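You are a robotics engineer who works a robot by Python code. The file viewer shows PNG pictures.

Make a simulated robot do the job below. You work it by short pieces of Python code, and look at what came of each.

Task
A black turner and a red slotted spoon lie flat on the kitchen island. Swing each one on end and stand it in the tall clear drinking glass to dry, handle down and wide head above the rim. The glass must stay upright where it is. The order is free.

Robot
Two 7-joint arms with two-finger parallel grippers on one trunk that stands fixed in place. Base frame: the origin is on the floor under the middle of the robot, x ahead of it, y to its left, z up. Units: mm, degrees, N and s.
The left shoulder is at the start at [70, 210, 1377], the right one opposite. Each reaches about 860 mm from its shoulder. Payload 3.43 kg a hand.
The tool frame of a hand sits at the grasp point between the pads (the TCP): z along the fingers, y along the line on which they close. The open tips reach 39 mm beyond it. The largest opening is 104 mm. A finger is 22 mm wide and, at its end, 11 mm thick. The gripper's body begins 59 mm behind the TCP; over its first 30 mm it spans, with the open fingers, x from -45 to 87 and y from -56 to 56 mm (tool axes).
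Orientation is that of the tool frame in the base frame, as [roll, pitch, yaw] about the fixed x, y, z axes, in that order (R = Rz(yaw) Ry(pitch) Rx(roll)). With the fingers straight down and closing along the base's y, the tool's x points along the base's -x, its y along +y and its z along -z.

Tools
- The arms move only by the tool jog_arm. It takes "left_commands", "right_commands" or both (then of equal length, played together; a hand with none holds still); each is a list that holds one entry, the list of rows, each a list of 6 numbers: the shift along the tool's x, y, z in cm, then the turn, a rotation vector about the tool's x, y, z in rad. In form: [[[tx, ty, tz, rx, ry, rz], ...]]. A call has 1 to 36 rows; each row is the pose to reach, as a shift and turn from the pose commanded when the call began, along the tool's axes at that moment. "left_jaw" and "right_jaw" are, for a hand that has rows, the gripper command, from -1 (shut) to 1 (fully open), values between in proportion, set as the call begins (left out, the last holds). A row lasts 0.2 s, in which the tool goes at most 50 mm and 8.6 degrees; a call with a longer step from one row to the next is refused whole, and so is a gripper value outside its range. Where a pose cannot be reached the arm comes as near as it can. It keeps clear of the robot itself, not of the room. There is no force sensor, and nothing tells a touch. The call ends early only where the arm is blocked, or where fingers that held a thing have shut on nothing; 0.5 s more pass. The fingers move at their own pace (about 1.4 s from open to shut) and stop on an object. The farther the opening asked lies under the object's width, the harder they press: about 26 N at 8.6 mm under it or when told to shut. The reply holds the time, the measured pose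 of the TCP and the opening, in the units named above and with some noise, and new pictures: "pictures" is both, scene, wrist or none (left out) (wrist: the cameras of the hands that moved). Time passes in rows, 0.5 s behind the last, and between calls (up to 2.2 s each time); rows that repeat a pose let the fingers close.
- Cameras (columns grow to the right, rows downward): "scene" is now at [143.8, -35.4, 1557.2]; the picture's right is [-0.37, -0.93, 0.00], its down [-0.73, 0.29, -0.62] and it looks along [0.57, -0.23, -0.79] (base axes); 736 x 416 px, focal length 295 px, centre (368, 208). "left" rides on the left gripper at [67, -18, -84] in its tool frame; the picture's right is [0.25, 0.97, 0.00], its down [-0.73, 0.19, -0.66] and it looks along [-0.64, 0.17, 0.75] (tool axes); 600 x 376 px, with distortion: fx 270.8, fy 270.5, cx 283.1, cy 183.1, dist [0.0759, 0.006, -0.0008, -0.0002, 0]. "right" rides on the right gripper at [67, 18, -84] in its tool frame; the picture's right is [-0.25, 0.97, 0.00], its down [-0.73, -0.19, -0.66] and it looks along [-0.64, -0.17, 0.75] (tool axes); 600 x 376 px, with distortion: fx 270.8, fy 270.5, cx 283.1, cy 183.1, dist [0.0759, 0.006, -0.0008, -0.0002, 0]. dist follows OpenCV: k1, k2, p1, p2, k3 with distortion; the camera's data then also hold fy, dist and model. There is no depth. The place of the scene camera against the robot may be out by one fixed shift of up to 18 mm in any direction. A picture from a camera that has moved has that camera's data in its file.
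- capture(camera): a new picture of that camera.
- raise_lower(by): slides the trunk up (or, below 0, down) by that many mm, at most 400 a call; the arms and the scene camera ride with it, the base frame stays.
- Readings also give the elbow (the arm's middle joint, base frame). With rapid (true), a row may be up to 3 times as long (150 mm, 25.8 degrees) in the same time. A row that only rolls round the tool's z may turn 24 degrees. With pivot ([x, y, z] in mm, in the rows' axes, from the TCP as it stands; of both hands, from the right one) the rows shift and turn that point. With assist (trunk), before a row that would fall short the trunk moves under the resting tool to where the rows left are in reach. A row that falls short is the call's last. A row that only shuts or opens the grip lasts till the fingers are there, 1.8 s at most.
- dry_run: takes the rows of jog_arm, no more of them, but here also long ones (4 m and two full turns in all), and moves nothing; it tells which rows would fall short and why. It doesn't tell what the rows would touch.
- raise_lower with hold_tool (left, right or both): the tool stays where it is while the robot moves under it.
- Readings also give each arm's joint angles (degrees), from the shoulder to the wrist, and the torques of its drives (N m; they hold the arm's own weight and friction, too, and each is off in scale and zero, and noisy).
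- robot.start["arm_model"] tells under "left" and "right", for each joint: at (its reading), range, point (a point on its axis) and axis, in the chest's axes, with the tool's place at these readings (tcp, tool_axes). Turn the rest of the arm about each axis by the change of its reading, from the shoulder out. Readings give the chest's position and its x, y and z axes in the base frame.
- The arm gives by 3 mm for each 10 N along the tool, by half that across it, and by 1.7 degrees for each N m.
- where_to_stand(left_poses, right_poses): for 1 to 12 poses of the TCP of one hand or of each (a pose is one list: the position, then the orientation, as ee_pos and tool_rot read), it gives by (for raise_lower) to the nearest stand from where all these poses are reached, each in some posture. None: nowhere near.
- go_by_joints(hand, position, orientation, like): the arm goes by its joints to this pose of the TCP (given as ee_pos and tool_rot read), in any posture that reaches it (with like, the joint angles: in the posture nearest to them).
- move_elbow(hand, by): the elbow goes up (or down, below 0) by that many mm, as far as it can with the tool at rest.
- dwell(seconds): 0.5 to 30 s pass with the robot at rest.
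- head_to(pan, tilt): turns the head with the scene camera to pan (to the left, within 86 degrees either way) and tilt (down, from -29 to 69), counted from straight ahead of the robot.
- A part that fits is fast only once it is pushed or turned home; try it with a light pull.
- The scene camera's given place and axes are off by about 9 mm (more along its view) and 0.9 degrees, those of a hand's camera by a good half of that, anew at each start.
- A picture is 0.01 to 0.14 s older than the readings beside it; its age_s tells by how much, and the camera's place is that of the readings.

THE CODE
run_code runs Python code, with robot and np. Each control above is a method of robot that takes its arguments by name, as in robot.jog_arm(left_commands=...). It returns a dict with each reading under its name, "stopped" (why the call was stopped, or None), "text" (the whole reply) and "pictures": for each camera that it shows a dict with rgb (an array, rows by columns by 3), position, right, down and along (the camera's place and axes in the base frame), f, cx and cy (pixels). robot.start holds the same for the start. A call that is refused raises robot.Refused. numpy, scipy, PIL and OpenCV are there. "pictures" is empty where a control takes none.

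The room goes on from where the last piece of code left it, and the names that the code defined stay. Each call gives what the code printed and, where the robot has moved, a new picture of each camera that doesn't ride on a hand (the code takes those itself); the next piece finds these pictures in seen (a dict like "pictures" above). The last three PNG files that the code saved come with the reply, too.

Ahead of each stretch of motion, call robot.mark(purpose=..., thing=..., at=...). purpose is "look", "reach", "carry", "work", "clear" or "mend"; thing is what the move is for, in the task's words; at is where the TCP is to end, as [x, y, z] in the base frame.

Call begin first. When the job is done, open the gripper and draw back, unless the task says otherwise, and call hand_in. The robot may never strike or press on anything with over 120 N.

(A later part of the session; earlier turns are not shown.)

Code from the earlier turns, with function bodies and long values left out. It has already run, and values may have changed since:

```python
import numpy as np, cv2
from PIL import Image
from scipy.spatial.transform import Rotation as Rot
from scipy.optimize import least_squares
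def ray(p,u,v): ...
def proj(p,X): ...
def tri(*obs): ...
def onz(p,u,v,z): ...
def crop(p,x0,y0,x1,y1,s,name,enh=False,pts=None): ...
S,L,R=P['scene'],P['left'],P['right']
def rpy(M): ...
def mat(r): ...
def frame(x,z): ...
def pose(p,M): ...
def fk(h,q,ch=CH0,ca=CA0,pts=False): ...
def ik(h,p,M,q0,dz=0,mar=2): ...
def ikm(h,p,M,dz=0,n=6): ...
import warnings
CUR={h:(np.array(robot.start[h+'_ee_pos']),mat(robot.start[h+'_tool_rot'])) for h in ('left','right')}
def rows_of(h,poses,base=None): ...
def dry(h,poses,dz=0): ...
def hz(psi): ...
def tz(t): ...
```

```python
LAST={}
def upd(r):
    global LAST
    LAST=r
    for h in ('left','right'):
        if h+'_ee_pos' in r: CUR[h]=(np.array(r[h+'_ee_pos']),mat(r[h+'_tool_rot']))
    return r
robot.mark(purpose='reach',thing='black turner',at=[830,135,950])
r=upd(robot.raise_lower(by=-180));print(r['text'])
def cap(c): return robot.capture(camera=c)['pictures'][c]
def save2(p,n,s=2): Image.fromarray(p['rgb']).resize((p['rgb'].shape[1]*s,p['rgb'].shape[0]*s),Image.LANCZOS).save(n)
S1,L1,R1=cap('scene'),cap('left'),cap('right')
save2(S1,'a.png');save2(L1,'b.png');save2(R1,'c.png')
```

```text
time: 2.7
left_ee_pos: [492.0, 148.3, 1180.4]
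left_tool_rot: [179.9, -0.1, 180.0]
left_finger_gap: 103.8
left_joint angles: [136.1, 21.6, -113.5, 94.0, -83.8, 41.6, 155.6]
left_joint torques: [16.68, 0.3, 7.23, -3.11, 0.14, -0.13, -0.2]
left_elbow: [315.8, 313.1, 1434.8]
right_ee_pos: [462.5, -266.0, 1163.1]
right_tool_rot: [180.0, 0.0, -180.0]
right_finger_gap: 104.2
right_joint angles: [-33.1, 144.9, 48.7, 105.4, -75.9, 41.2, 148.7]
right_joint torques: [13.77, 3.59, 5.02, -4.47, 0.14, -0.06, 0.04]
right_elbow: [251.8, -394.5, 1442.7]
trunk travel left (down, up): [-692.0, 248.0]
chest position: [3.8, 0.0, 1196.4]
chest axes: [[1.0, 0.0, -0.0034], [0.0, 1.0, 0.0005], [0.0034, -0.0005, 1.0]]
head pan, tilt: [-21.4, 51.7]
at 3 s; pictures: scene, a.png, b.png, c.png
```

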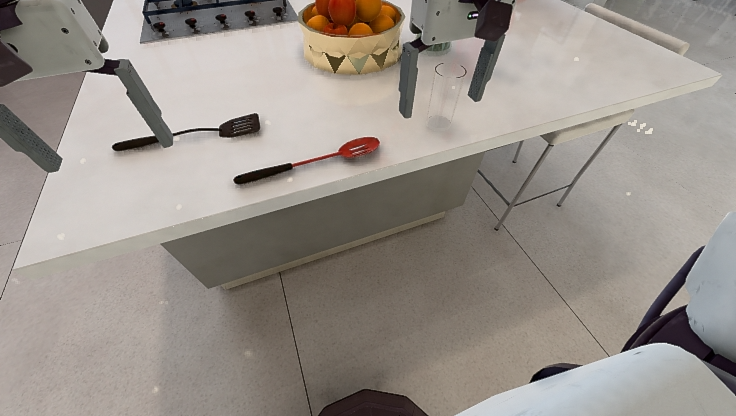

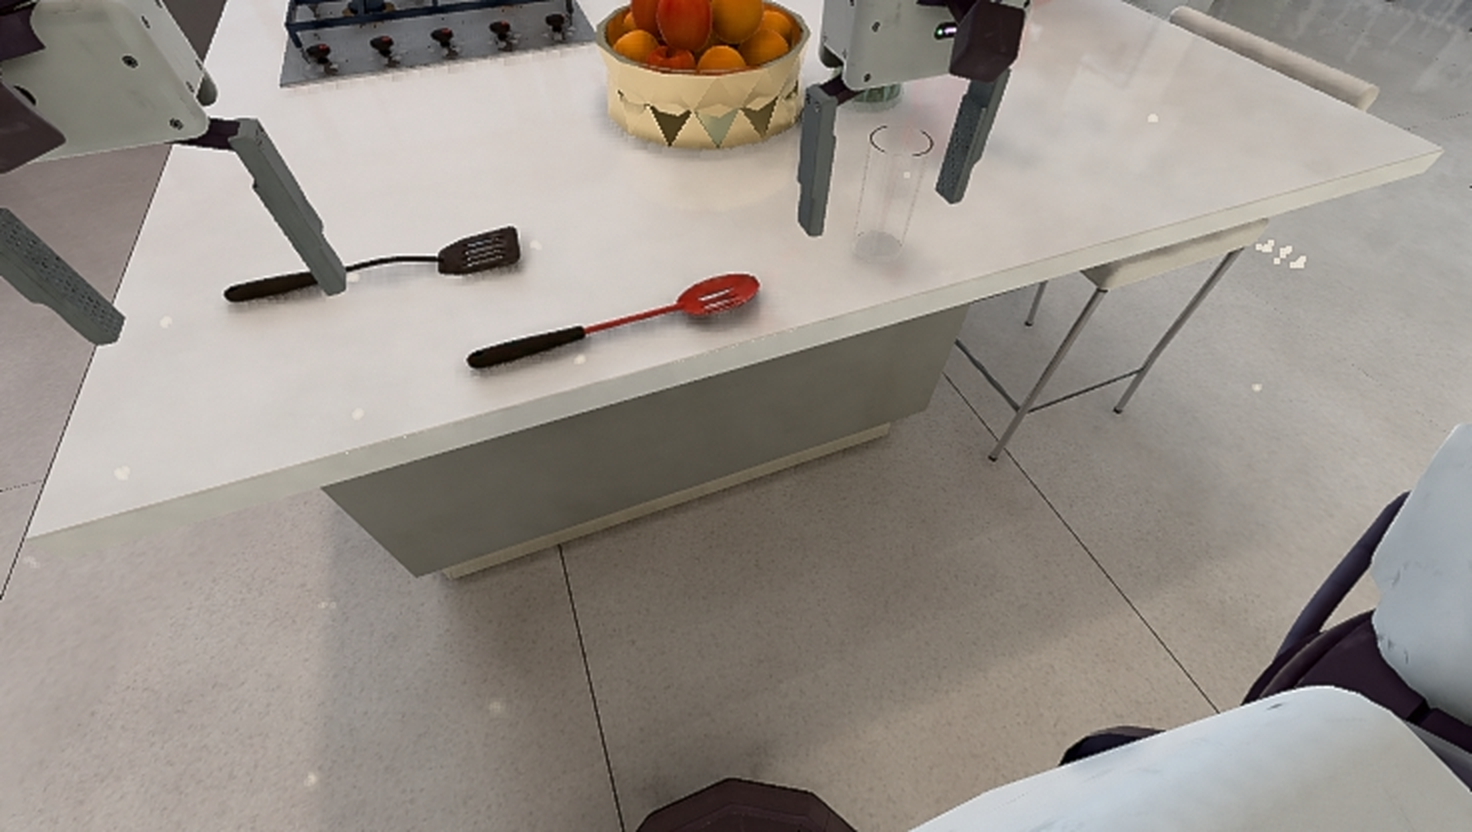

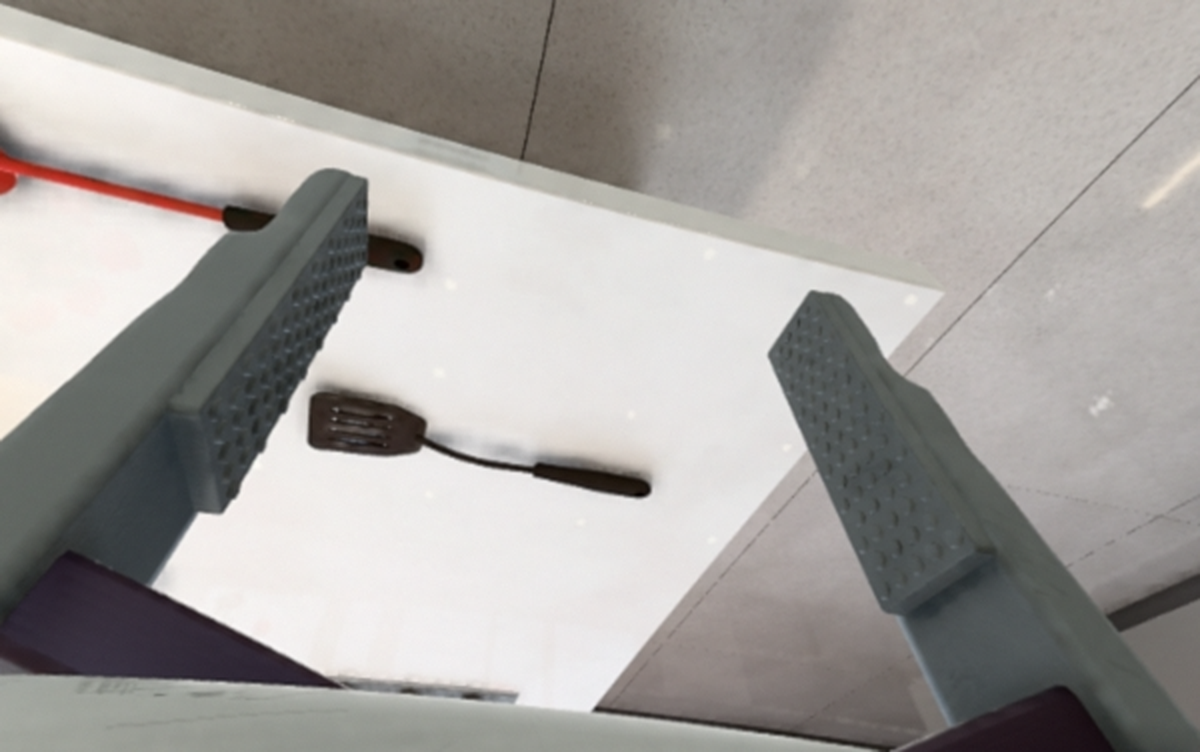

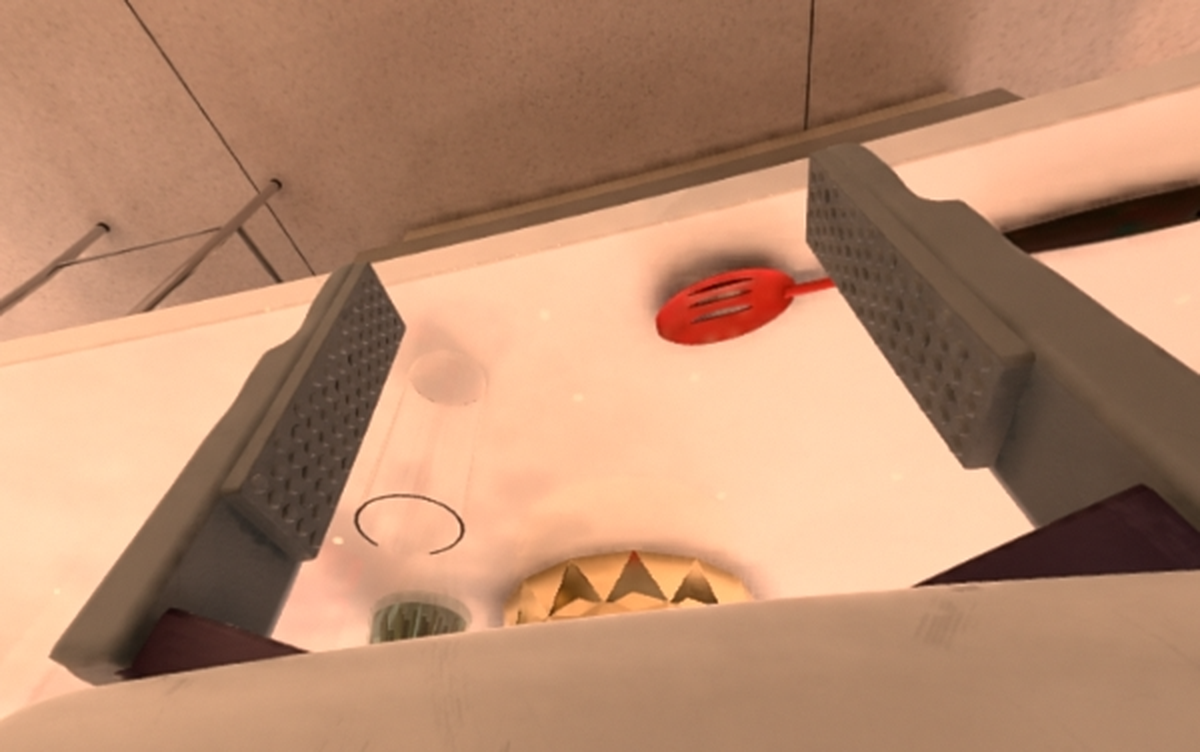

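```python
crop(S1,105,100,395,195,6,'a.png')
crop(L1,100,90,340,260,7,'b.png')
crop(R1,165,120,425,290,6,'c.png',enh=True)
```

```text
at 3 s; pictures: a.png, b.png, c.png
```

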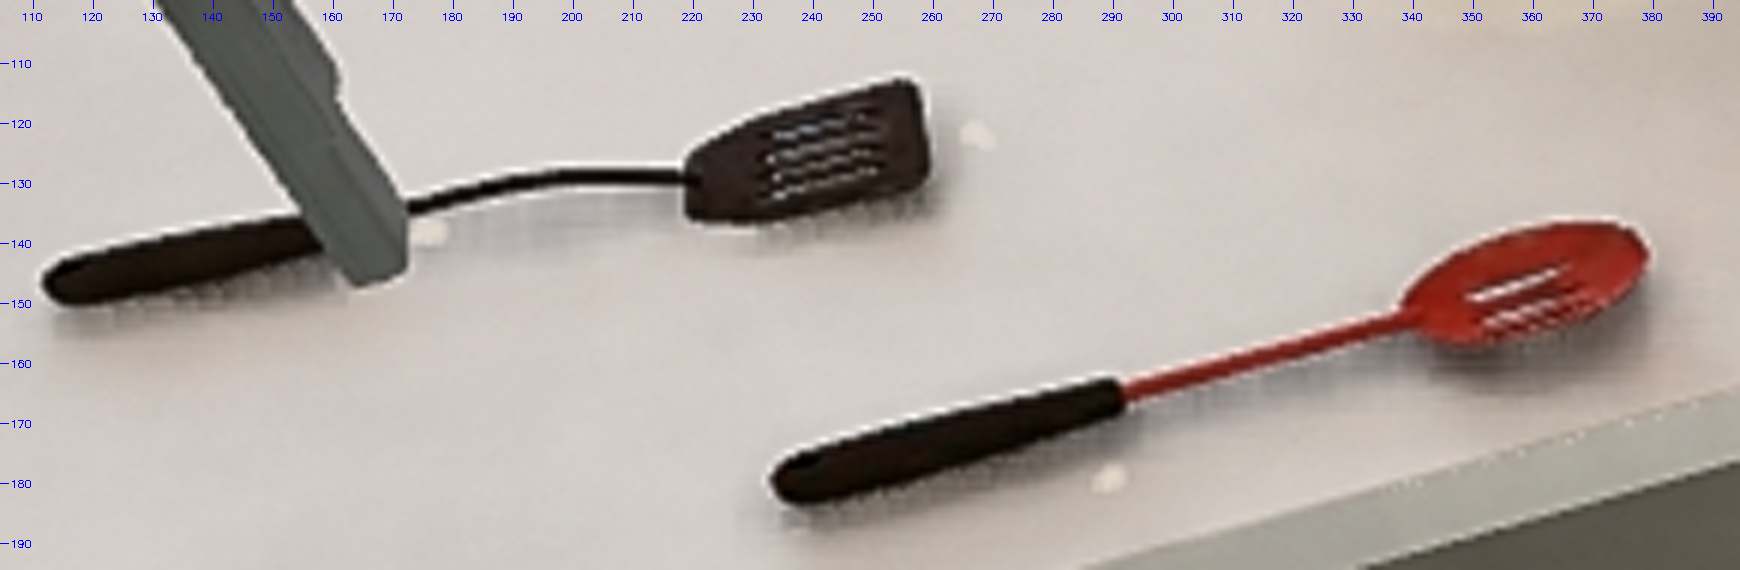

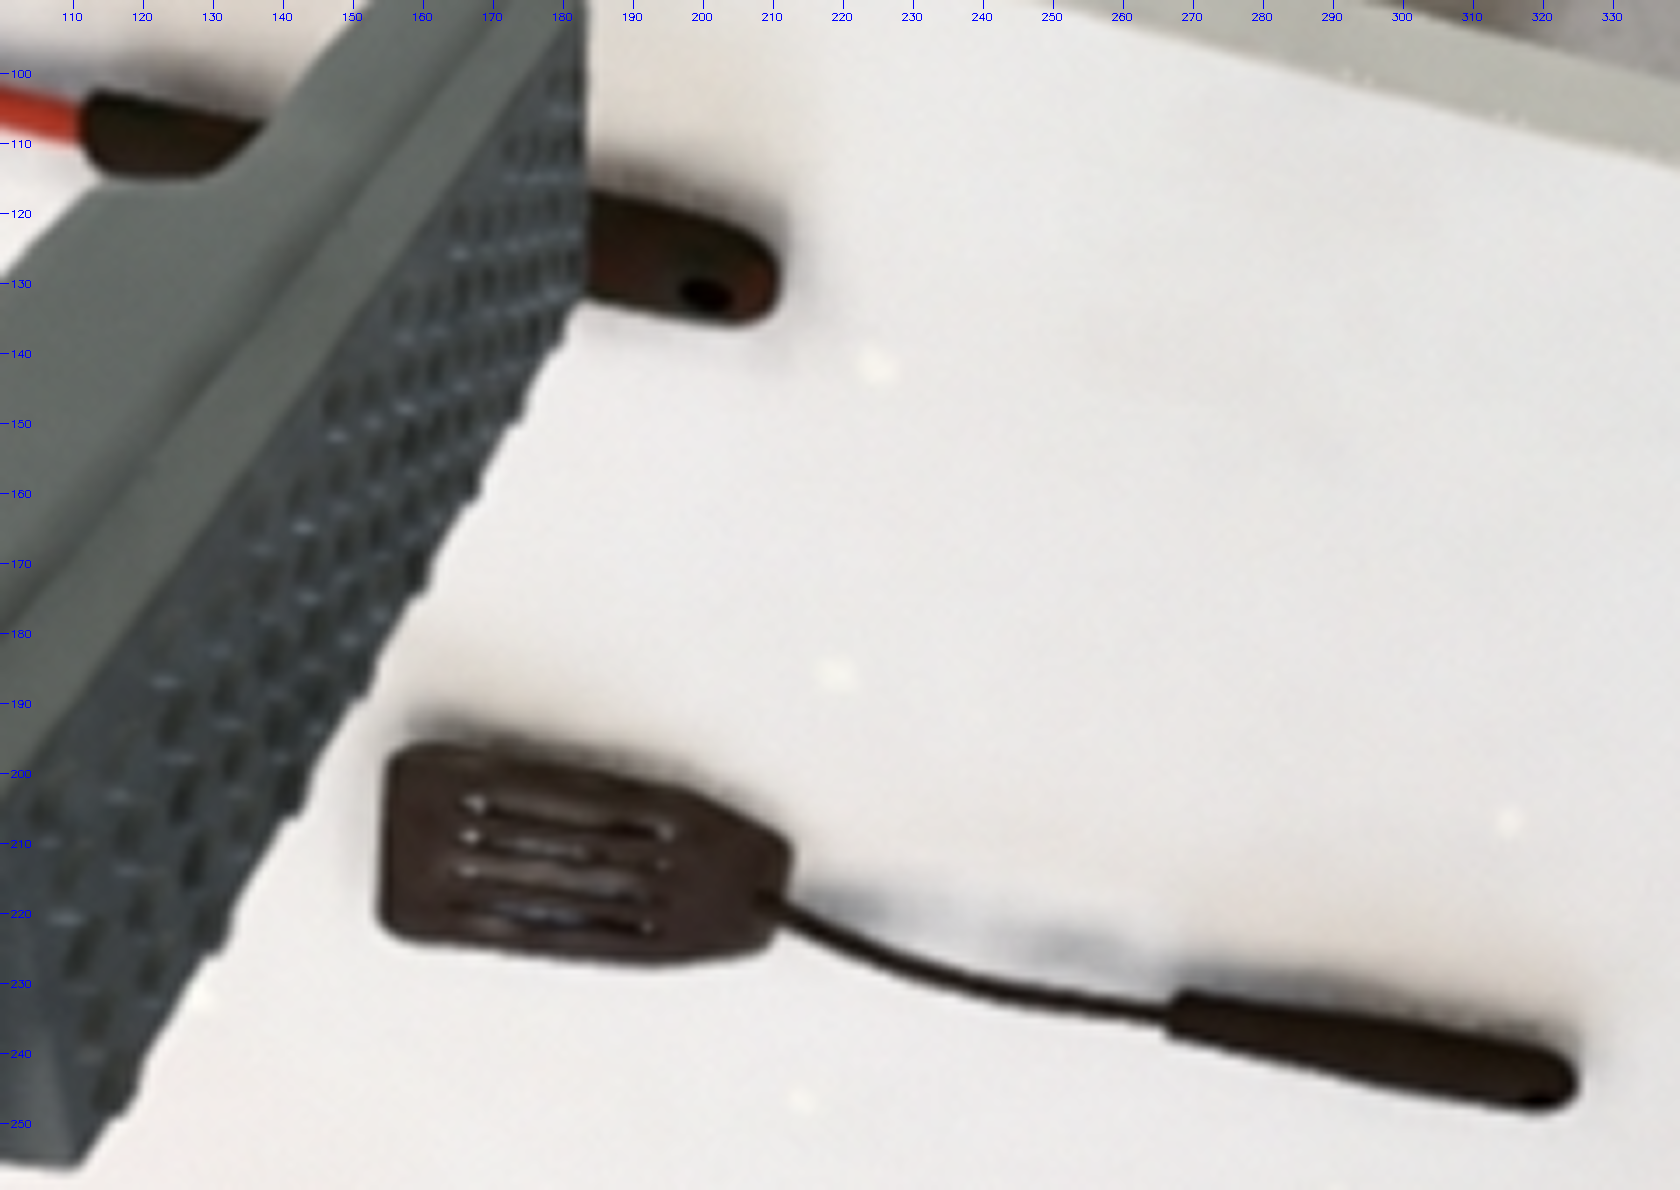

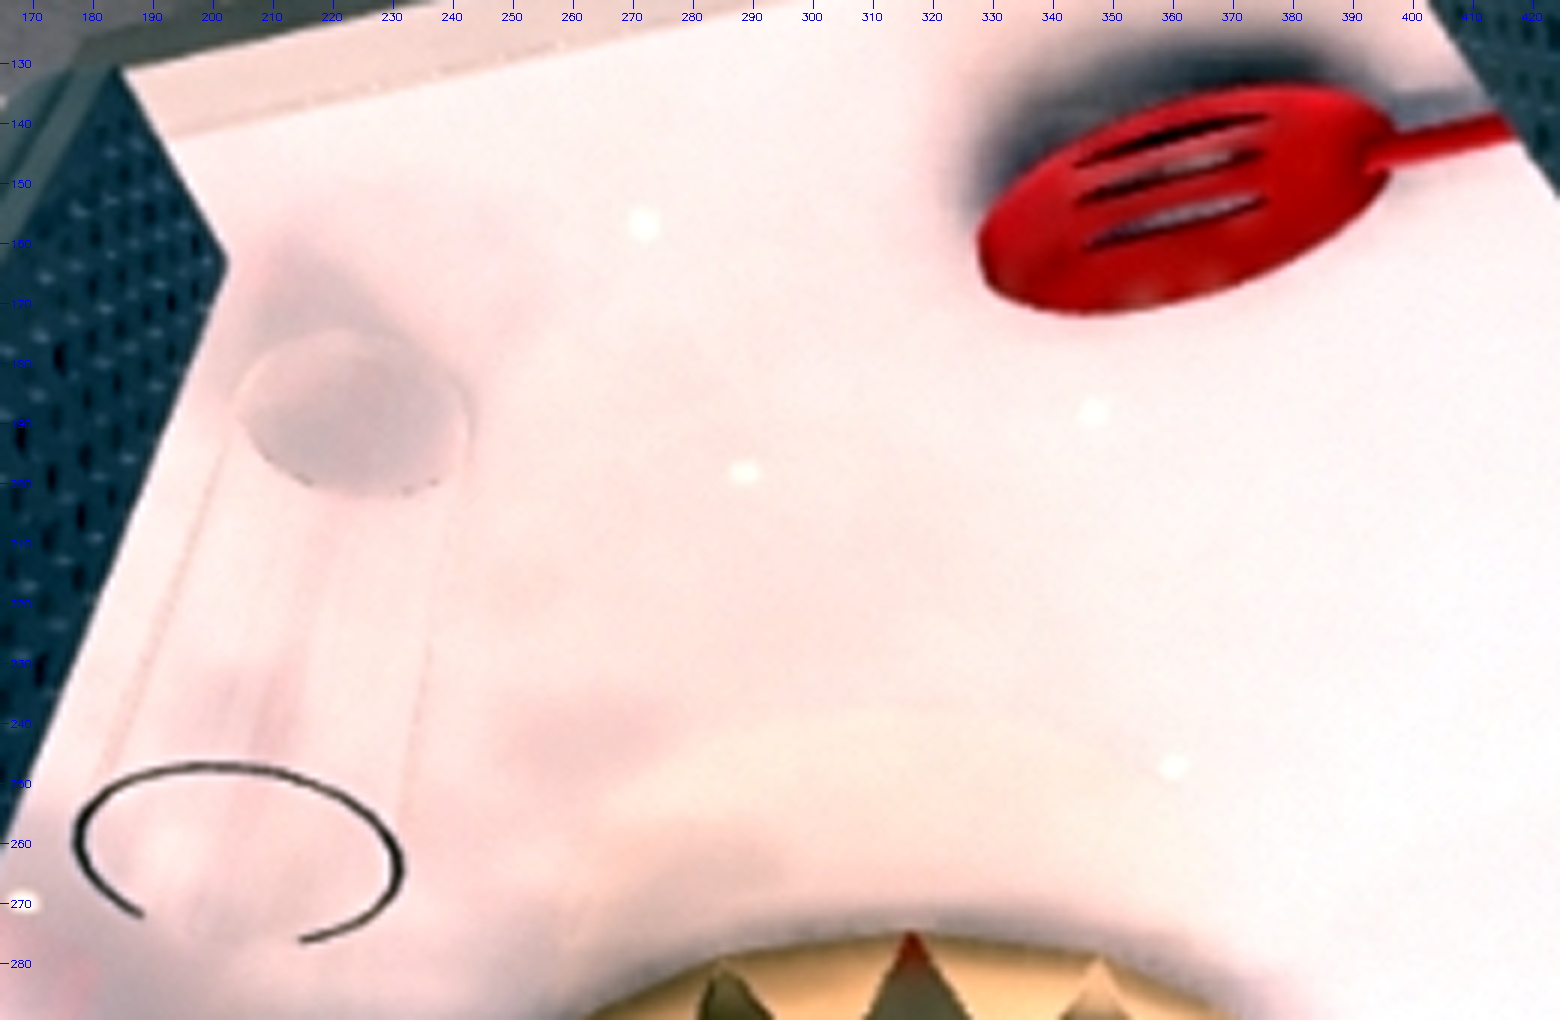

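```python
def tiles(items,name,r=12,s=12,nc=5):
    T=[]
    for p,u,v,*lab in items:
        u0,v0=int(round(u)),int(round(v))
        im=cv2.copyMakeBorder(p['rgb'],r,r,r,r,cv2.BORDER_REPLICATE)[v0:v0+2*r+1,u0:u0+2*r+1].astype(float)
        lo,hi=im.min(),im.max();im=((im-lo)/(hi-lo)*255).astype(np.uint8)
        im=cv2.resize(im,None,fx=s,fy=s,interpolation=cv2.INTER_CUBIC)
        c=(int((u-u0+r+.5)*s),int((v-v0+r+.5)*s))
        cv2.drawMarker(im,c,(0,255,0),cv2.MARKER_CROSS,10,1)
        cv2.putText(im,f'{lab[0] if lab else ""} {u},{v}',(3,12),0,.45,(0,120,255),1)
        T.append(im)
    while len(T)%nc:T.append(np.zeros_like(T[0]))
    Image.fromarray(np.vstack([np.hstack(T[i:i+nc]) for i in range(0,len(T),nc)])).save(name)
tiles([(S,90.3,306.3,'S cornL'),(S1,12,269,'S1'),(L,424,95,'L'),(L1,472,146,'L1'),(S,674,124,'S cornR'),
(S1,721,74,'S1'),(S,486,245,'S foot1'),(S1,496,229,'S1'),(R,152,77,'R'),(R1,138,92,'R1'),
(S,544,222,'S foot2'),(S1,559,205,'S1'),(R,74,98,'R'),(R1,51,114,'R1'),(S1,139,43,'S1 stove'),
(L1,259,346,'L1 stove'),(S,223,302,'S base'),(S1,208,288,'S1'),(R1,499,44,'R1'),(S1,450,70,'rim')],'a.png')
```

```text
at 3 s; pictures: a.png
```

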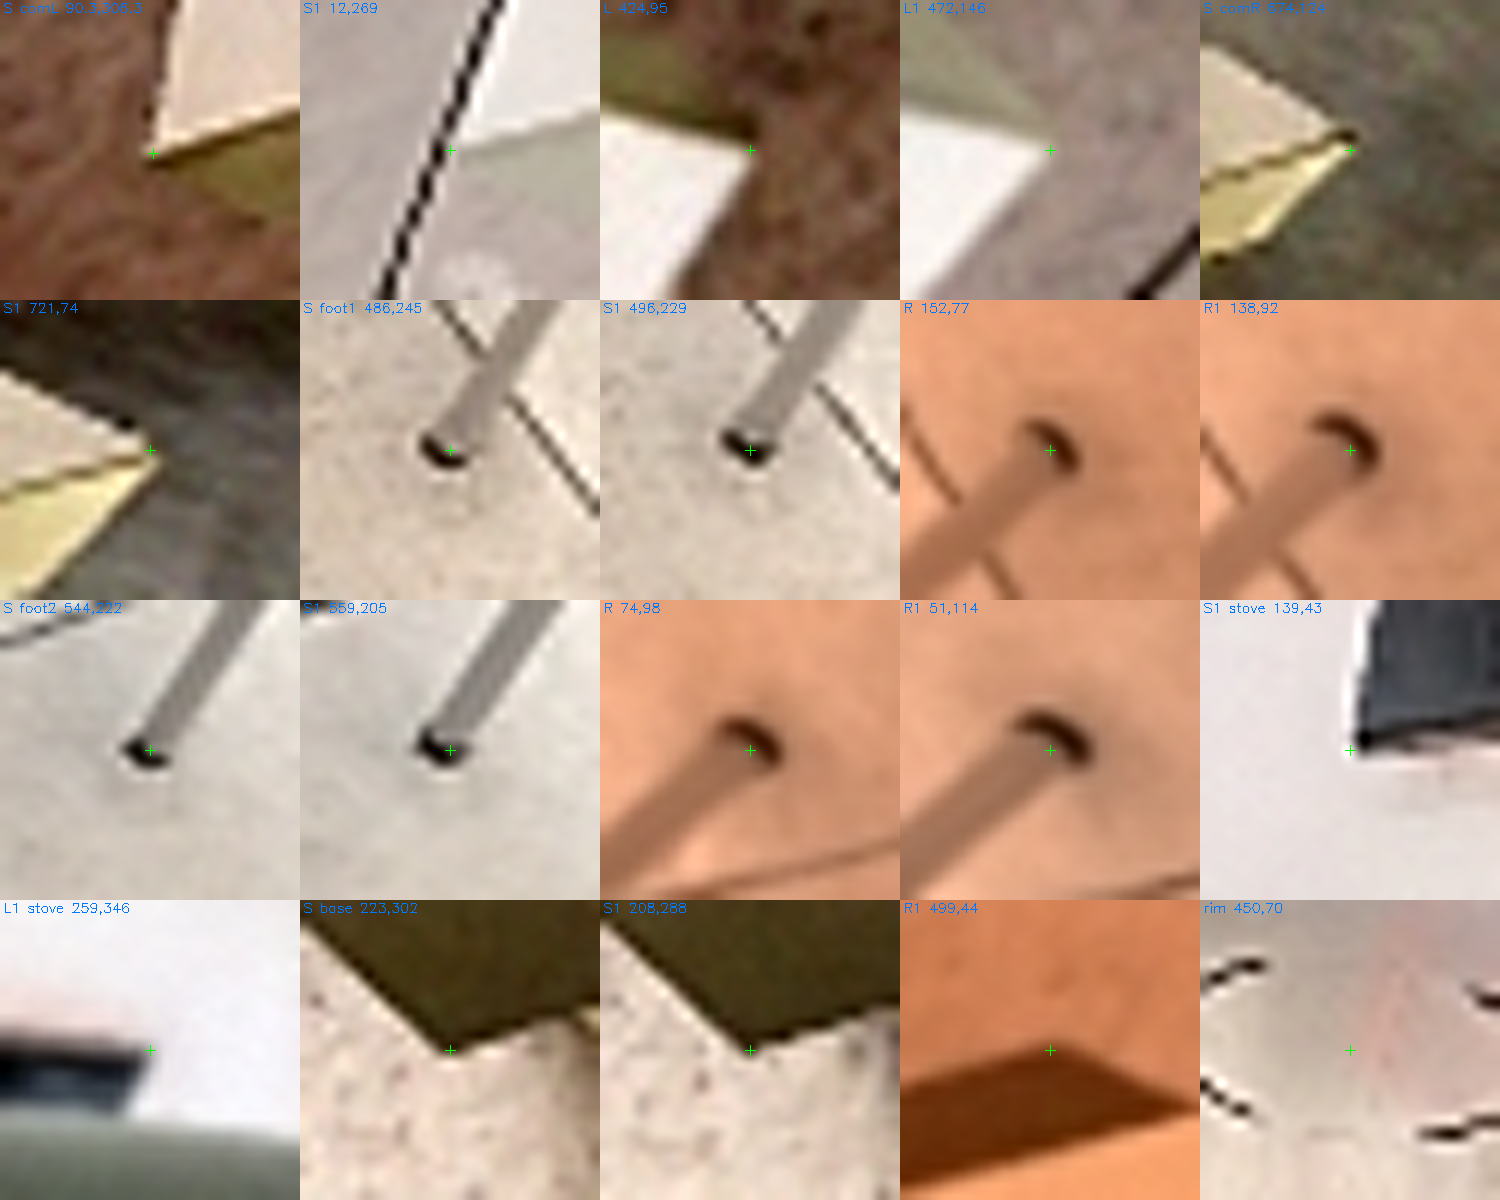

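```python
V={'S':('scene',S),'S1':('scene',S1),'L':('left',L),'L1':('left',L1),'R':('right',R),'R1':('right',R1)}
OB={
'cornL':{'S':(90.3,306.5),'S1':(11.8,269.3),'L':(424.3,94.9),'L1':(472,145.7)},
'cornR':{'S':(674.2,122.7),'S1':(721.7,74)},
'foot1':{'S':(485.6,245.2),'S1':(495.8,228.8),'R':(152.5,76.1),'R1':(138.5,90.7)},
'foot2':{'S':(543.7,222.4),'S1':(558.1,205),'R':(74.3,96.9),'R1':(51.7,112.5)},
'stove1':{'S':(167,91),'S1':(139.2,43.4),'L':(262.5,292.9),'L1':(259.3,345.9)},
'stove2':{'S':(307,65.6),'L':(101.7,273.7)},
'knob1':{'S':(185.7,72.5),'L':(238.6,306)},
'knob5':{'S':(288.5,55),'L':(119.6,293.5)},
'base':{'S':(223,302.4),'S1':(208,288.3),'R1':(499.8,43.2)},
'sp_hole':{'S':(262,225.5),'L':(222.3,81.7),'R':(506.5,57),'L1':(200.4,131.6),'S1':(238.7,176.2)},
'sp_end':{'S':(257.7,228),'L':(230,81.5),'R':(514.7,51.5),'S1':(233,180.3),'L1':(211,130)},
'sp_h2':{'S':(305,214.5),'L':(160,62.7),'S1':(291.7,165.2),'L1':(112,108)},
'sp_neck':{'S':(343.5,202.8),'L':(88,42),'R':(367,92),'S1':(339,152.5),'R1':(396,144.7)},
'sp_tip':{'S':(377,192.5),'L':(10,16),'R':(317,106),'S1':(379.2,141),'R1':(327.7,162.5)},
'tu_end':{'S':(155.7,197.3),'L':(317,186),'S1':(111.7,147),'L1':(325,244.5)},
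'tu_h2':{'S':(202.5,186.6),'L':(270.5,176),'R':(559,137),'L1':(266.5,234.5)},
'tu_neck':{'S':(243,179.8),'L':(227,162),'S1':(219,129.3),'L1':(211.5,219.6)},
'tu_c1':{'S':(274,163.8),'L':(183,164),'S1':(256.8,113),'L1':(154.5,222.8)},
'tu_c2':{'S':(276.7,180.5),'L':(185.7,140.3),'S1':(259.2,130),'L1':(156,197)},
}
def darkpts(p,x0,y0,x1,y1,th=35):
    g=p['rgb'].astype(float).mean(2);bg=cv2.medianBlur(g.astype(np.uint8),7).astype(float);d=(bg-g)[y0:y1,x0:x1]
    ys,xs=np.nonzero(d>th);return np.c_[xs+x0,ys+y0].astype(float)
RIM={'S':darkpts(S,420,126,451,147),'R':darkpts(R,206,155,250,190),'S1':darkpts(S1,432,60,467,81),'R1':darkpts(R1,176,244,235,279)}
def corr(p,d,sh=None):
    B=np.stack([p['right'],p['down'],p['along']],1);u,_,vt=np.linalg.svd(B);B=u@vt
    q=dict(p);q['position']=p['position']+B@d[:3]+(0 if sh is None else sh)
    B=B@cv2.Rodrigues(np.radians(d[3:6]))[0];q['right'],q['down'],q['along']=B.T;return q
def rays(p,uv):
    fx=p['f'];K=np.array([[fx,0,p['cx']],[0,p.get('fy',fx),p['cy']],[0,0,1]])
    xy=cv2.undistortPoints(np.array(uv,float)[:,None],K,np.array(p.get('dist',np.zeros(5)),float))[:,0]
    d=p['along']+xy[:,:1]*p['right']+xy[:,1:]*p['down'];return d/np.linalg.norm(d,axis=1)[:,None]
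CAL={}
TOOLOB=[]  # (view, xyz in base, uv, sigma)
def BA(verbose=True):
    global PT,ZT,GL
    names=list(OB);vs=list(V);cams=['scene','left','right']
    X0=[tri(*[(V[v][1],*uv) for v,uv in OB[n].items()])[0] for n in names]
    x0=np.r_[np.zeros(21),910,633,-404,1090,30,np.zeros(6*len(vs)),np.ravel(X0)]
    def un(x):
        C={c:x[6*i:6*i+6] for i,c in enumerate(cams)};sh=x[18:21];E=x[26:26+6*len(vs)].reshape(-1,6)
        W={v:corr(V[v][1],C[V[v][0]]+E[i],sh if V[v][0]=='scene' else None) for i,v in enumerate(vs)}
        return C,sh,E,W,dict(zip(names,x[26+6*len(vs):].reshape(-1,3)))
    def f(x):
        C,sh,E,W,X=un(x);r=[]
        for v in vs:
            ns=[n for n in names if v in OB[n]]
            if ns: r.append(((proj(W[v],[X[n] for n in ns])-[OB[n][v] for n in ns])/np.array([[1.2 if n[3:] in('end','tip','neck','c1','c2') else .5] for n in ns])).ravel())
        for v,uv in RIM.items():
            d=rays(W[v],uv);o=W[v]['position'];Q=o+d*((x[24]-o[2])/d[:,2])[:,None]
            a=np.arctan2(Q[:,1]-x[23],Q[:,0]-x[22]);Cc=lambda a:np.c_[x[22]+x[25]*np.cos(a),x[23]+x[25]*np.sin(a),np.full(len(a),x[24])]
            p0=proj(W[v],Cc(a));t=proj(W[v],Cc(a+.01))-p0;t/=np.linalg.norm(t,axis=1)[:,None];e=uv-p0
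            r.append((e[:,0]*t[:,1]-e[:,1]*t[:,0])/.5*np.sqrt(12/len(uv)))
        for v,Xb,uv,s in TOOLOB: r.append((proj(W[v],Xb)[0]-uv)/s)
        r.append([(X['cornL'][2]-x[21])/.5,(X['cornR'][2]-x[21])/.5,(X['stove1'][2]-X['stove2'][2])/.5,(X['stove1'][2]-x[21]-2)/3,(X['foot1'][2]-4)/4,(X['foot2'][2]-4)/4])
        r+=[C['scene']/[4,4,7,.55,.55,.55],C['left']/[2.5,2.5,4,.33,.33,.33],C['right']/[2.5,2.5,4,.33,.33,.33],sh/7,(E/[.6,.6,.6,.06,.06,.06]).ravel()]
        return np.concatenate(r)
    s=least_squares(f,x0,loss='soft_l1',f_scale=2,max_nfev=25)
    C,sh,E,W,X=un(s.x);CAL.update(C);CAL['sh']=sh;CAL['W']=W;PT=X;ZT=s.x[21];GL=s.x[22:26]
    sd=np.sqrt(np.diag(np.linalg.inv(s.jac.T@s.jac)))
    print('cost',round(s.cost,1),'ZT',ZT.round(1),sd[21].round(1),'glass',GL.round(1),sd[22:26].round(1))
    for c in cams:print(c,C[c].round(2))
    print('sh',sh.round(1))
    if verbose:
        for n in names:print(n,X[n].round(1),{v:round(float(np.linalg.norm(proj(W[v],X[n])[0]-uv)),1) for v,uv in OB[n].items()})
BA()
```

```text
cost 95.1 ZT 914.8 3.8 glass [ 663.5 -422.2 1057.    32.6] [3.5 2.7 3.1 0.3]
scene [-3.81  0.95 -0.77 -0.1   0.35  0.22]
left [-0.81 -0.35  2.   -0.16 -0.18 -0.34]
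right [ 0.25  3.55 -3.78  0.15 -0.24  0.23]
sh [ 0.8 10.  -1.1]
cornL [578.4 454.9 914.9] {'S': 0.3, 'S1': 0.4, 'L': 0.2, 'L1': 0.2}
cornR [  564.4 -1374.3   914.7] {'S': 0.4, 'S1': 0.1}
foot1 [ 709.7 -986.2   70.4] {'S': 0.7, 'S1': 0.3, 'R': 0.4, 'R1': 0.6}
foot2 [  717.2 -1427.6    56.9] {'S': 0.8, 'S1': 0.3, 'R': 0.3, 'R1': 0.7}
stove1 [1439.5  312.6  919.7] {'S': 0.4, 'S1': 0.1, 'L': 0.2, 'L1': 0.4}
stove2 [1434.  -253.1  919.7] {'S': 0.5, 'L': 0.4}
knob1 [1574.6  240.5  917.2] {'S': 0.3, 'L': 0.3}
knob5 [1515.6 -194.9  942.4] {'S': 0.4, 'L': 0.2}
base [892.7 436.1 128.9] {'S': 0.7, 'S1': 0.5, 'R1': 0.6}
sp_hole [643.7  68.9 932.3] {'S': 0.2, 'L': 0.2, 'R': 0.2, 'L1': 0.0, 'S1': 0.6}
sp_end [640.9  81.8 927.7] {'S': 0.7, 'L': 0.6, 'R': 0.3, 'S1': 0.5, 'L1': 0.5}
sp_h2 [644.  -42.5 924.5] {'S': 0.3, 'L': 0.5, 'S1': 0.1, 'L1': 0.4}
sp_neck [ 641.9 -150.5  926.9] {'S': 0.2, 'L': 0.9, 'R': 0.4, 'S1': 0.3, 'R1': 0.6}
sp_tip [ 637.6 -246.8  935.6] {'S': 0.8, 'L': 1.2, 'R': 0.6, 'S1': 0.6, 'R1': 1.5}
tu_end [847.5 327.  929. ] {'S': 0.6, 'L': 0.4, 'S1': 0.5, 'L1': 0.7}
tu_h2 [845.2 206.  928.6] {'S': 0.5, 'L': 0.4, 'R': 0.3, 'L1': 0.2}
tu_neck [844.3  97.4 915.4] {'S': 0.3, 'L': 1.0, 'S1': 0.7, 'L1': 0.3}
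tu_c1 [871.4  -2.1 922. ] {'S': 0.2, 'L': 0.8, 'S1': 0.2, 'L1': 0.5}
tu_c2 [800.6   3.  921.4] {'S': 0.7, 'L': 0.2, 'S1': 0.5, 'L1': 0.8}
at 3 s; pictures: none, as the robot has not moved
```

```python
import inspect
def BA(verbose=True):
    global PT,ZT,GL
    names=list(OB);vs=list(V);cams=['scene','left','right']
    X0=[tri(*[(V[v][1],*uv) for v,uv in OB[n].items()])[0] for n in names]
    x0=np.r_[np.zeros(21),915,663,-422,1057,32,np.zeros(6*len(vs)),np.ravel(X0)]
    def un(x):
        C={c:x[6*i:6*i+6] for i,c in enumerate(cams)};sh=x[18:21];E=x[26:26+6*len(vs)].reshape(-1,6)
        W={v:corr(V[v][1],C[V[v][0]]+E[i],sh if V[v][0]=='scene' else None) for i,v in enumerate(vs)}
        return C,sh,E,W,dict(zip(names,x[26+6*len(vs):].reshape(-1,3)))
    def f(x):
        C,sh,E,W,X=un(x);r=[]
        for v in vs:
            ns=[n for n in names if v in OB[n]]
            if ns: r.append(((proj(W[v],[X[n] for n in ns])-[OB[n][v] for n in ns])/np.array([[1.2 if n[3:] in('end','tip','neck','c1','c2') else .5] for n in ns])/SIG.get(v,1)).ravel())
        for v,uv in RIM.items():
            d=rays(W[v],uv);o=W[v]['position'];Q=o+d*((x[24]-o[2])/d[:,2])[:,None]
            a=np.arctan2(Q[:,1]-x[23],Q[:,0]-x[22]);Cc=lambda a:np.c_[x[22]+x[25]*np.cos(a),x[23]+x[25]*np.sin(a),np.full(len(a),x[24])]
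            p0=proj(W[v],Cc(a));t=proj(W[v],Cc(a+.01))-p0;t/=np.linalg.norm(t,axis=1)[:,None];e=uv-p0
            r.append((e[:,0]*t[:,1]-e[:,1]*t[:,0])/.5*np.sqrt(12/len(uv)))
        for v,Xb,uv,s in TOOLOB: r.append((proj(W[v],Xb)[0]-uv)/s)
        r.append([(X['cornL'][2]-x[21])/.5,(X['cornR'][2]-x[21])/.5,(X['stove1'][2]-X['stove2'][2])/.5,(X['stove1'][2]-x[21]-3)/4])
        r+=[C['scene']/[4,4,7,.55,.55,.55],C['left']/[2.5,2.5,4,.33,.33,.33],C['right']/[2.5,2.5,4,.33,.33,.33],sh/7,(E/[.6,.6,.6,.06,.06,.06]).ravel()]
        return np.concatenate(r)
    s=least_squares(f,x0,loss='soft_l1',f_scale=2,max_nfev=25)
    C,sh,E,W,X=un(s.x);CAL.update(C);CAL['sh']=sh;CAL['W']=W;PT=X;ZT=s.x[21];GL=s.x[22:26]
    sd=np.sqrt(np.diag(np.linalg.inv(s.jac.T@s.jac)))
    print('cost',round(s.cost,1),'ZT',ZT.round(1),sd[21].round(1),'glass',GL.round(1),sd[22:26].round(1))
    for c in cams:print(c,C[c].round(2))
    print('sh',sh.round(1))
    if verbose:
        for n in names:print(n,X[n].round(1),{v:round(float(np.linalg.norm(proj(W[v],X[n])[0]-uv)),1) for v,uv in OB[n].items()})
SIG={}
OB.pop('knob1');OB.pop('knob5')
BA()
W=CAL['W']
def centerline(p,u0,u1,vf,hw=6):
    g=p['rgb'].astype(float).mean(2);out=[]
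    for u in range(u0,u1):
        v=int(round(vf(u)));col=g[v-hw:v+hw+1,u];bg=np.percentile(col,70);w=np.clip((bg-col)/(bg-col.min())-.15,0,1)
        out.append((u,(w*np.arange(v-hw,v+hw+1)).sum()/w.sum(),np.clip((bg-col)/(bg-25),0,1).sum()))
    return np.array(out)
a=PT['tu_end'];b=(PT['tu_c1']+PT['tu_c2'])/2;n=np.cross(b-a,[0,0,1]);n/=np.linalg.norm(n)
for v,u0,u1,vf in [('L1',214,266,lambda u:np.interp(u,[212,228,243,266],[220,227.5,231.5,234.5])),('S1',174,218,lambda u:np.interp(u,[173,190,205,219],[134,130,129,129]))]:
    c=centerline(V[v][1],u0,u1,vf)
    for u,vv,w in c[::5]:
        o,d=ray(W[v],u,vv);t=((a-o)@n)/(d@n);print(v,(o+t*d).round(1),round(w*t*(d@W[v]['along'])/W[v]['f'],1))
```

```text
cost 30.4 ZT 917.4 3.6 glass [ 664.2 -421.4 1055.3   32.6] [3.3 2.7 3.  0.3]
scene [-2.55  0.47  0.21 -0.29  0.19  0.05]
left [-1.32 -1.31  0.86  0.02 -0.1  -0.42]
right [ 0.52  0.85 -2.41 -0.08 -0.16 -0.01]
sh [ 1.8  8.5 -1.1]
cornL [573.9 451.6 917.5] {'S': 0.1, 'S1': 0.2, 'L': 0.1, 'L1': 0.2}
cornR [  564.  -1356.7   917.4] {'S': 0.3, 'S1': 0.3}
foot1 [  729.2 -1016.8    21.7] {'S': 0.2, 'S1': 0.1, 'R': 0.1, 'R1': 0.3}
foot2 [  735.6 -1464.8    18.3] {'S': 0.0, 'S1': 0.1, 'R': 0.1, 'R1': 0.1}
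stove1 [1425.8  312.1  921.2] {'S': 0.3, 'S1': 0.2, 'L': 0.3, 'L1': 0.2}
stove2 [1422.6 -248.6  921.2] {'S': 0.5, 'L': 0.3}
base [905.3 451.   97.1] {'S': 0.1, 'S1': 0.2, 'R1': 0.2}
sp_hole [641.5  68.1 931.7] {'S': 0.3, 'L': 0.1, 'R': 0.0, 'L1': 0.1, 'S1': 0.4}
sp_end [638.9  81.1 926.9] {'S': 0.8, 'L': 0.3, 'R': 0.3, 'S1': 0.3, 'L1': 0.5}
sp_h2 [640.9 -42.5 925.8] {'S': 0.3, 'L': 0.4, 'S1': 0.2, 'L1': 0.3}
sp_neck [ 639.4 -150.6  928. ] {'S': 0.5, 'L': 0.7, 'R': 0.3, 'S1': 0.1, 'R1': 0.5}
sp_tip [ 634.7 -245.9  937.9] {'S': 0.8, 'L': 1.4, 'R': 1.2, 'S1': 0.8, 'R1': 1.4}
tu_end [843.8 326.5 928.5] {'S': 0.6, 'L': 0.3, 'S1': 0.5, 'L1': 0.6}
tu_h2 [842.1 205.8 927.8] {'S': 0.3, 'L': 0.3, 'R': 0.3, 'L1': 0.3}
tu_neck [836.3  97.2 919.1] {'S': 0.4, 'L': 0.6, 'S1': 0.6, 'L1': 0.4}
tu_c1 [863.2  -1.  925.7] {'S': 0.2, 'L': 0.4, 'S1': 0.2, 'L1': 0.4}
tu_c2 [794.5   3.6 924.1] {'S': 0.7, 'L': 0.3, 'S1': 0.7, 'L1': 0.7}
L1 [833.5 103.1 923.7] 8.7
L1 [834. 113. 927.] 7.8
L1 [834.4 122.7 929.3] 7.8
L1 [834.9 132.6 932.3] 6.8
L1 [835.3 142.2 933.7] 6.6
L1 [835.8 151.8 934.7] 6.1
L1 [836.2 161.3 934.6] 6.9
L1 [836.7 170.9 934.2] 6.7
L1 [837.1 180.6 933.3] 6.8
L1 [837.6 190.3 932.2] 7.4
L1 [838.  200.2 932.1] 7.4
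S1 [837.7 192.8 932.4] 7.0
S1 [837.2 181.6 932.9] 7.6
S1 [836.6 170.6 932.9] 7.8
S1 [836.1 158.8 934.3] 7.8
S1 [835.6 148.2 933.1] 7.4
S1 [835.1 137.1 932.8] 8.1
S1 [834.6 126.9 930.1] 8.2
S1 [834.2 116.7 927.1] 8.6
S1 [833.7 106.6 923.5] 9.7
at 3 s; pictures: none, as the robot has not moved
```

```python
tiles([(L1,183.5,89),(L1,183,131),(L1,406,145.5),(L1,384.5,177.5),(R1,404.5,77),(R1,403,120),(R1,185,131),(R1,202.5,163.5)],'a.png',r=22,s=8,nc=4)
def intool(p,h,cur=None):
    p0,M0=cur or CUR[h];q=dict(p);q['position']=M0.T@(p['position']-p0)
    for k in('right','down','along'):q[k]=M0.T@p[k]
    return q
CT0={'left':intool(L1,'left'),'right':intool(R1,'right')}
for h,pp in(('left',[(183.5,89,-52),(183,131,-52),(406,145.5,52),(384.5,177.5,52)]),('right',[(404.5,77,52),(403,120,52),(185,131,-52),(202.5,163.5,-52)])):
    print(CT0[h]['position'],CT0[h]['along'])
    for c in (CT0[h],corr(CT0[h],CAL[h])):
        print([ (lambda o,d:(o+d*(y-o[1])/d[1]).round(1))(*ray(c,u,v)) for u,v,y in pp])
for ext in (32,42):
  for t in (28,30,32,34,36):
    z=tz(t);M=frame([0.045,1,0],z);g=np.array([837,155,932])-M[:,2]*ext
    print(ext,t,dry('left',[(g-z*70,M),(g,M),(g+[-30,0,80],M)])['text'][:150])
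```

```text
[ 67.24458552 -17.15549055 -82.8128303 ] [-0.63651518  0.16538553  0.75328002]
[array([  0.1, -52. ,  54. ]), array([-24.7, -52. ,  53.8]), array([15.9, 52. , 19.4]), array([-3. , 52. , 19.2])]
[array([  3.5, -52. ,  47.8]), array([-20.2, -52. ,  48. ]), array([14.8, 52. , 23.9]), array([-4.4, 52. , 23.6])]
[ 66.6  17.8 -84. ] [-0.6372 -0.1646  0.7529]
[array([18.1, 52. , 19.6]), array([ 0.4, 52. , 19. ]), array([  6.5, -52. ,  45.4]), array([-15., -52.,  44.])]
[array([19.3, 52. , 16.1]), array([ 1.7, 52. , 15.5]), array([  7. , -52. ,  43.3]), array([-14.5, -52. ,  41.9])]
32 28 left hand would fall short: row 2, 3 (row 2: joint 3 at its end (1 is at the shoulder); short by 44.0 mm and 0.0 degrees; another posture of the arm r
32 30 left hand would fall short: row 2 (row 2: joint 3 at its end (1 is at the shoulder); short by 23.0 mm and 0.0 degrees; another posture of the arm reac
32 32 left hand would fall short: row 2 (row 2: joint 3 at its end (1 is at the shoulder); short by 7.0 mm and 0.0 degrees; another posture of the arm reach
32 34 every row is in reach
32 36 every row is in reach
42 28 left hand would fall short: row 2 (row 2: joint 3 at its end (1 is at the shoulder); short by 32.0 mm and 0.0 degrees; another posture of the arm reac
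42 30 left hand would fall short: row 2 (row 2: joint 3 at its end (1 is at the shoulder); short by 12.0 mm and 0.0 degrees; another posture of the arm reac
42 32 every row is in reach
42 34 every row is in reach
42 36 every row is in reach
at 3 s; pictures: scene, a.png
```

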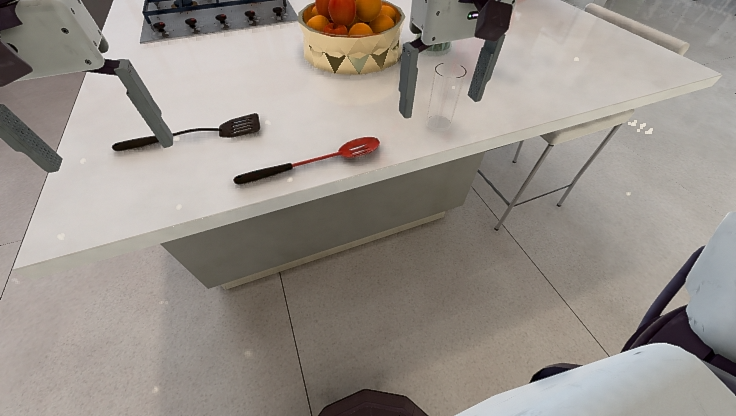

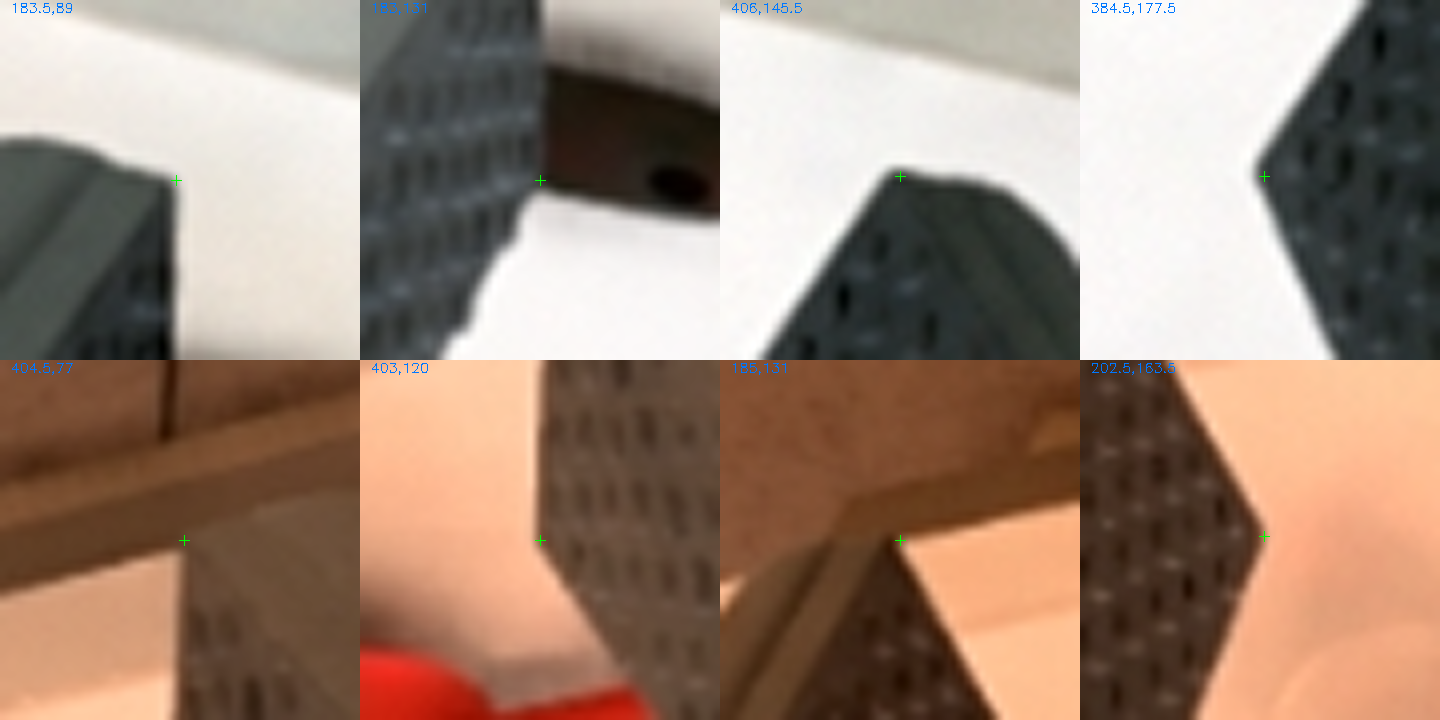

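```python
for i in range(4):
    r=robot.capture(camera='left');print(r.keys(),r['pictures']['left']['position'],r['pictures']['left']['along'])
tiles([(L1,95,207),(L1,110,256),(L1,489,274),(L1,444,306),(R1,502,178),(R1,482,233),(R1,120,245),(R1,158,279)],'a.png',r=22,s=8,nc=4)
```

```text
dict_keys(['stopped', 'text', 'taken', 'pictures']) [ 424.9  131.  1263.3] [ 0.6352  0.1667 -0.7541]
dict_keys(['stopped', 'text', 'taken', 'pictures']) [ 424.9  131.  1263.3] [ 0.6352  0.1667 -0.7541]
dict_keys(['stopped', 'text', 'taken', 'pictures']) [ 424.9  131.  1263.3] [ 0.6352  0.1667 -0.7541]
dict_keys(['stopped', 'text', 'taken', 'pictures']) [ 424.9  131.  1263.3] [ 0.6352  0.1667 -0.7541]
at 3 s; pictures: a.png
```

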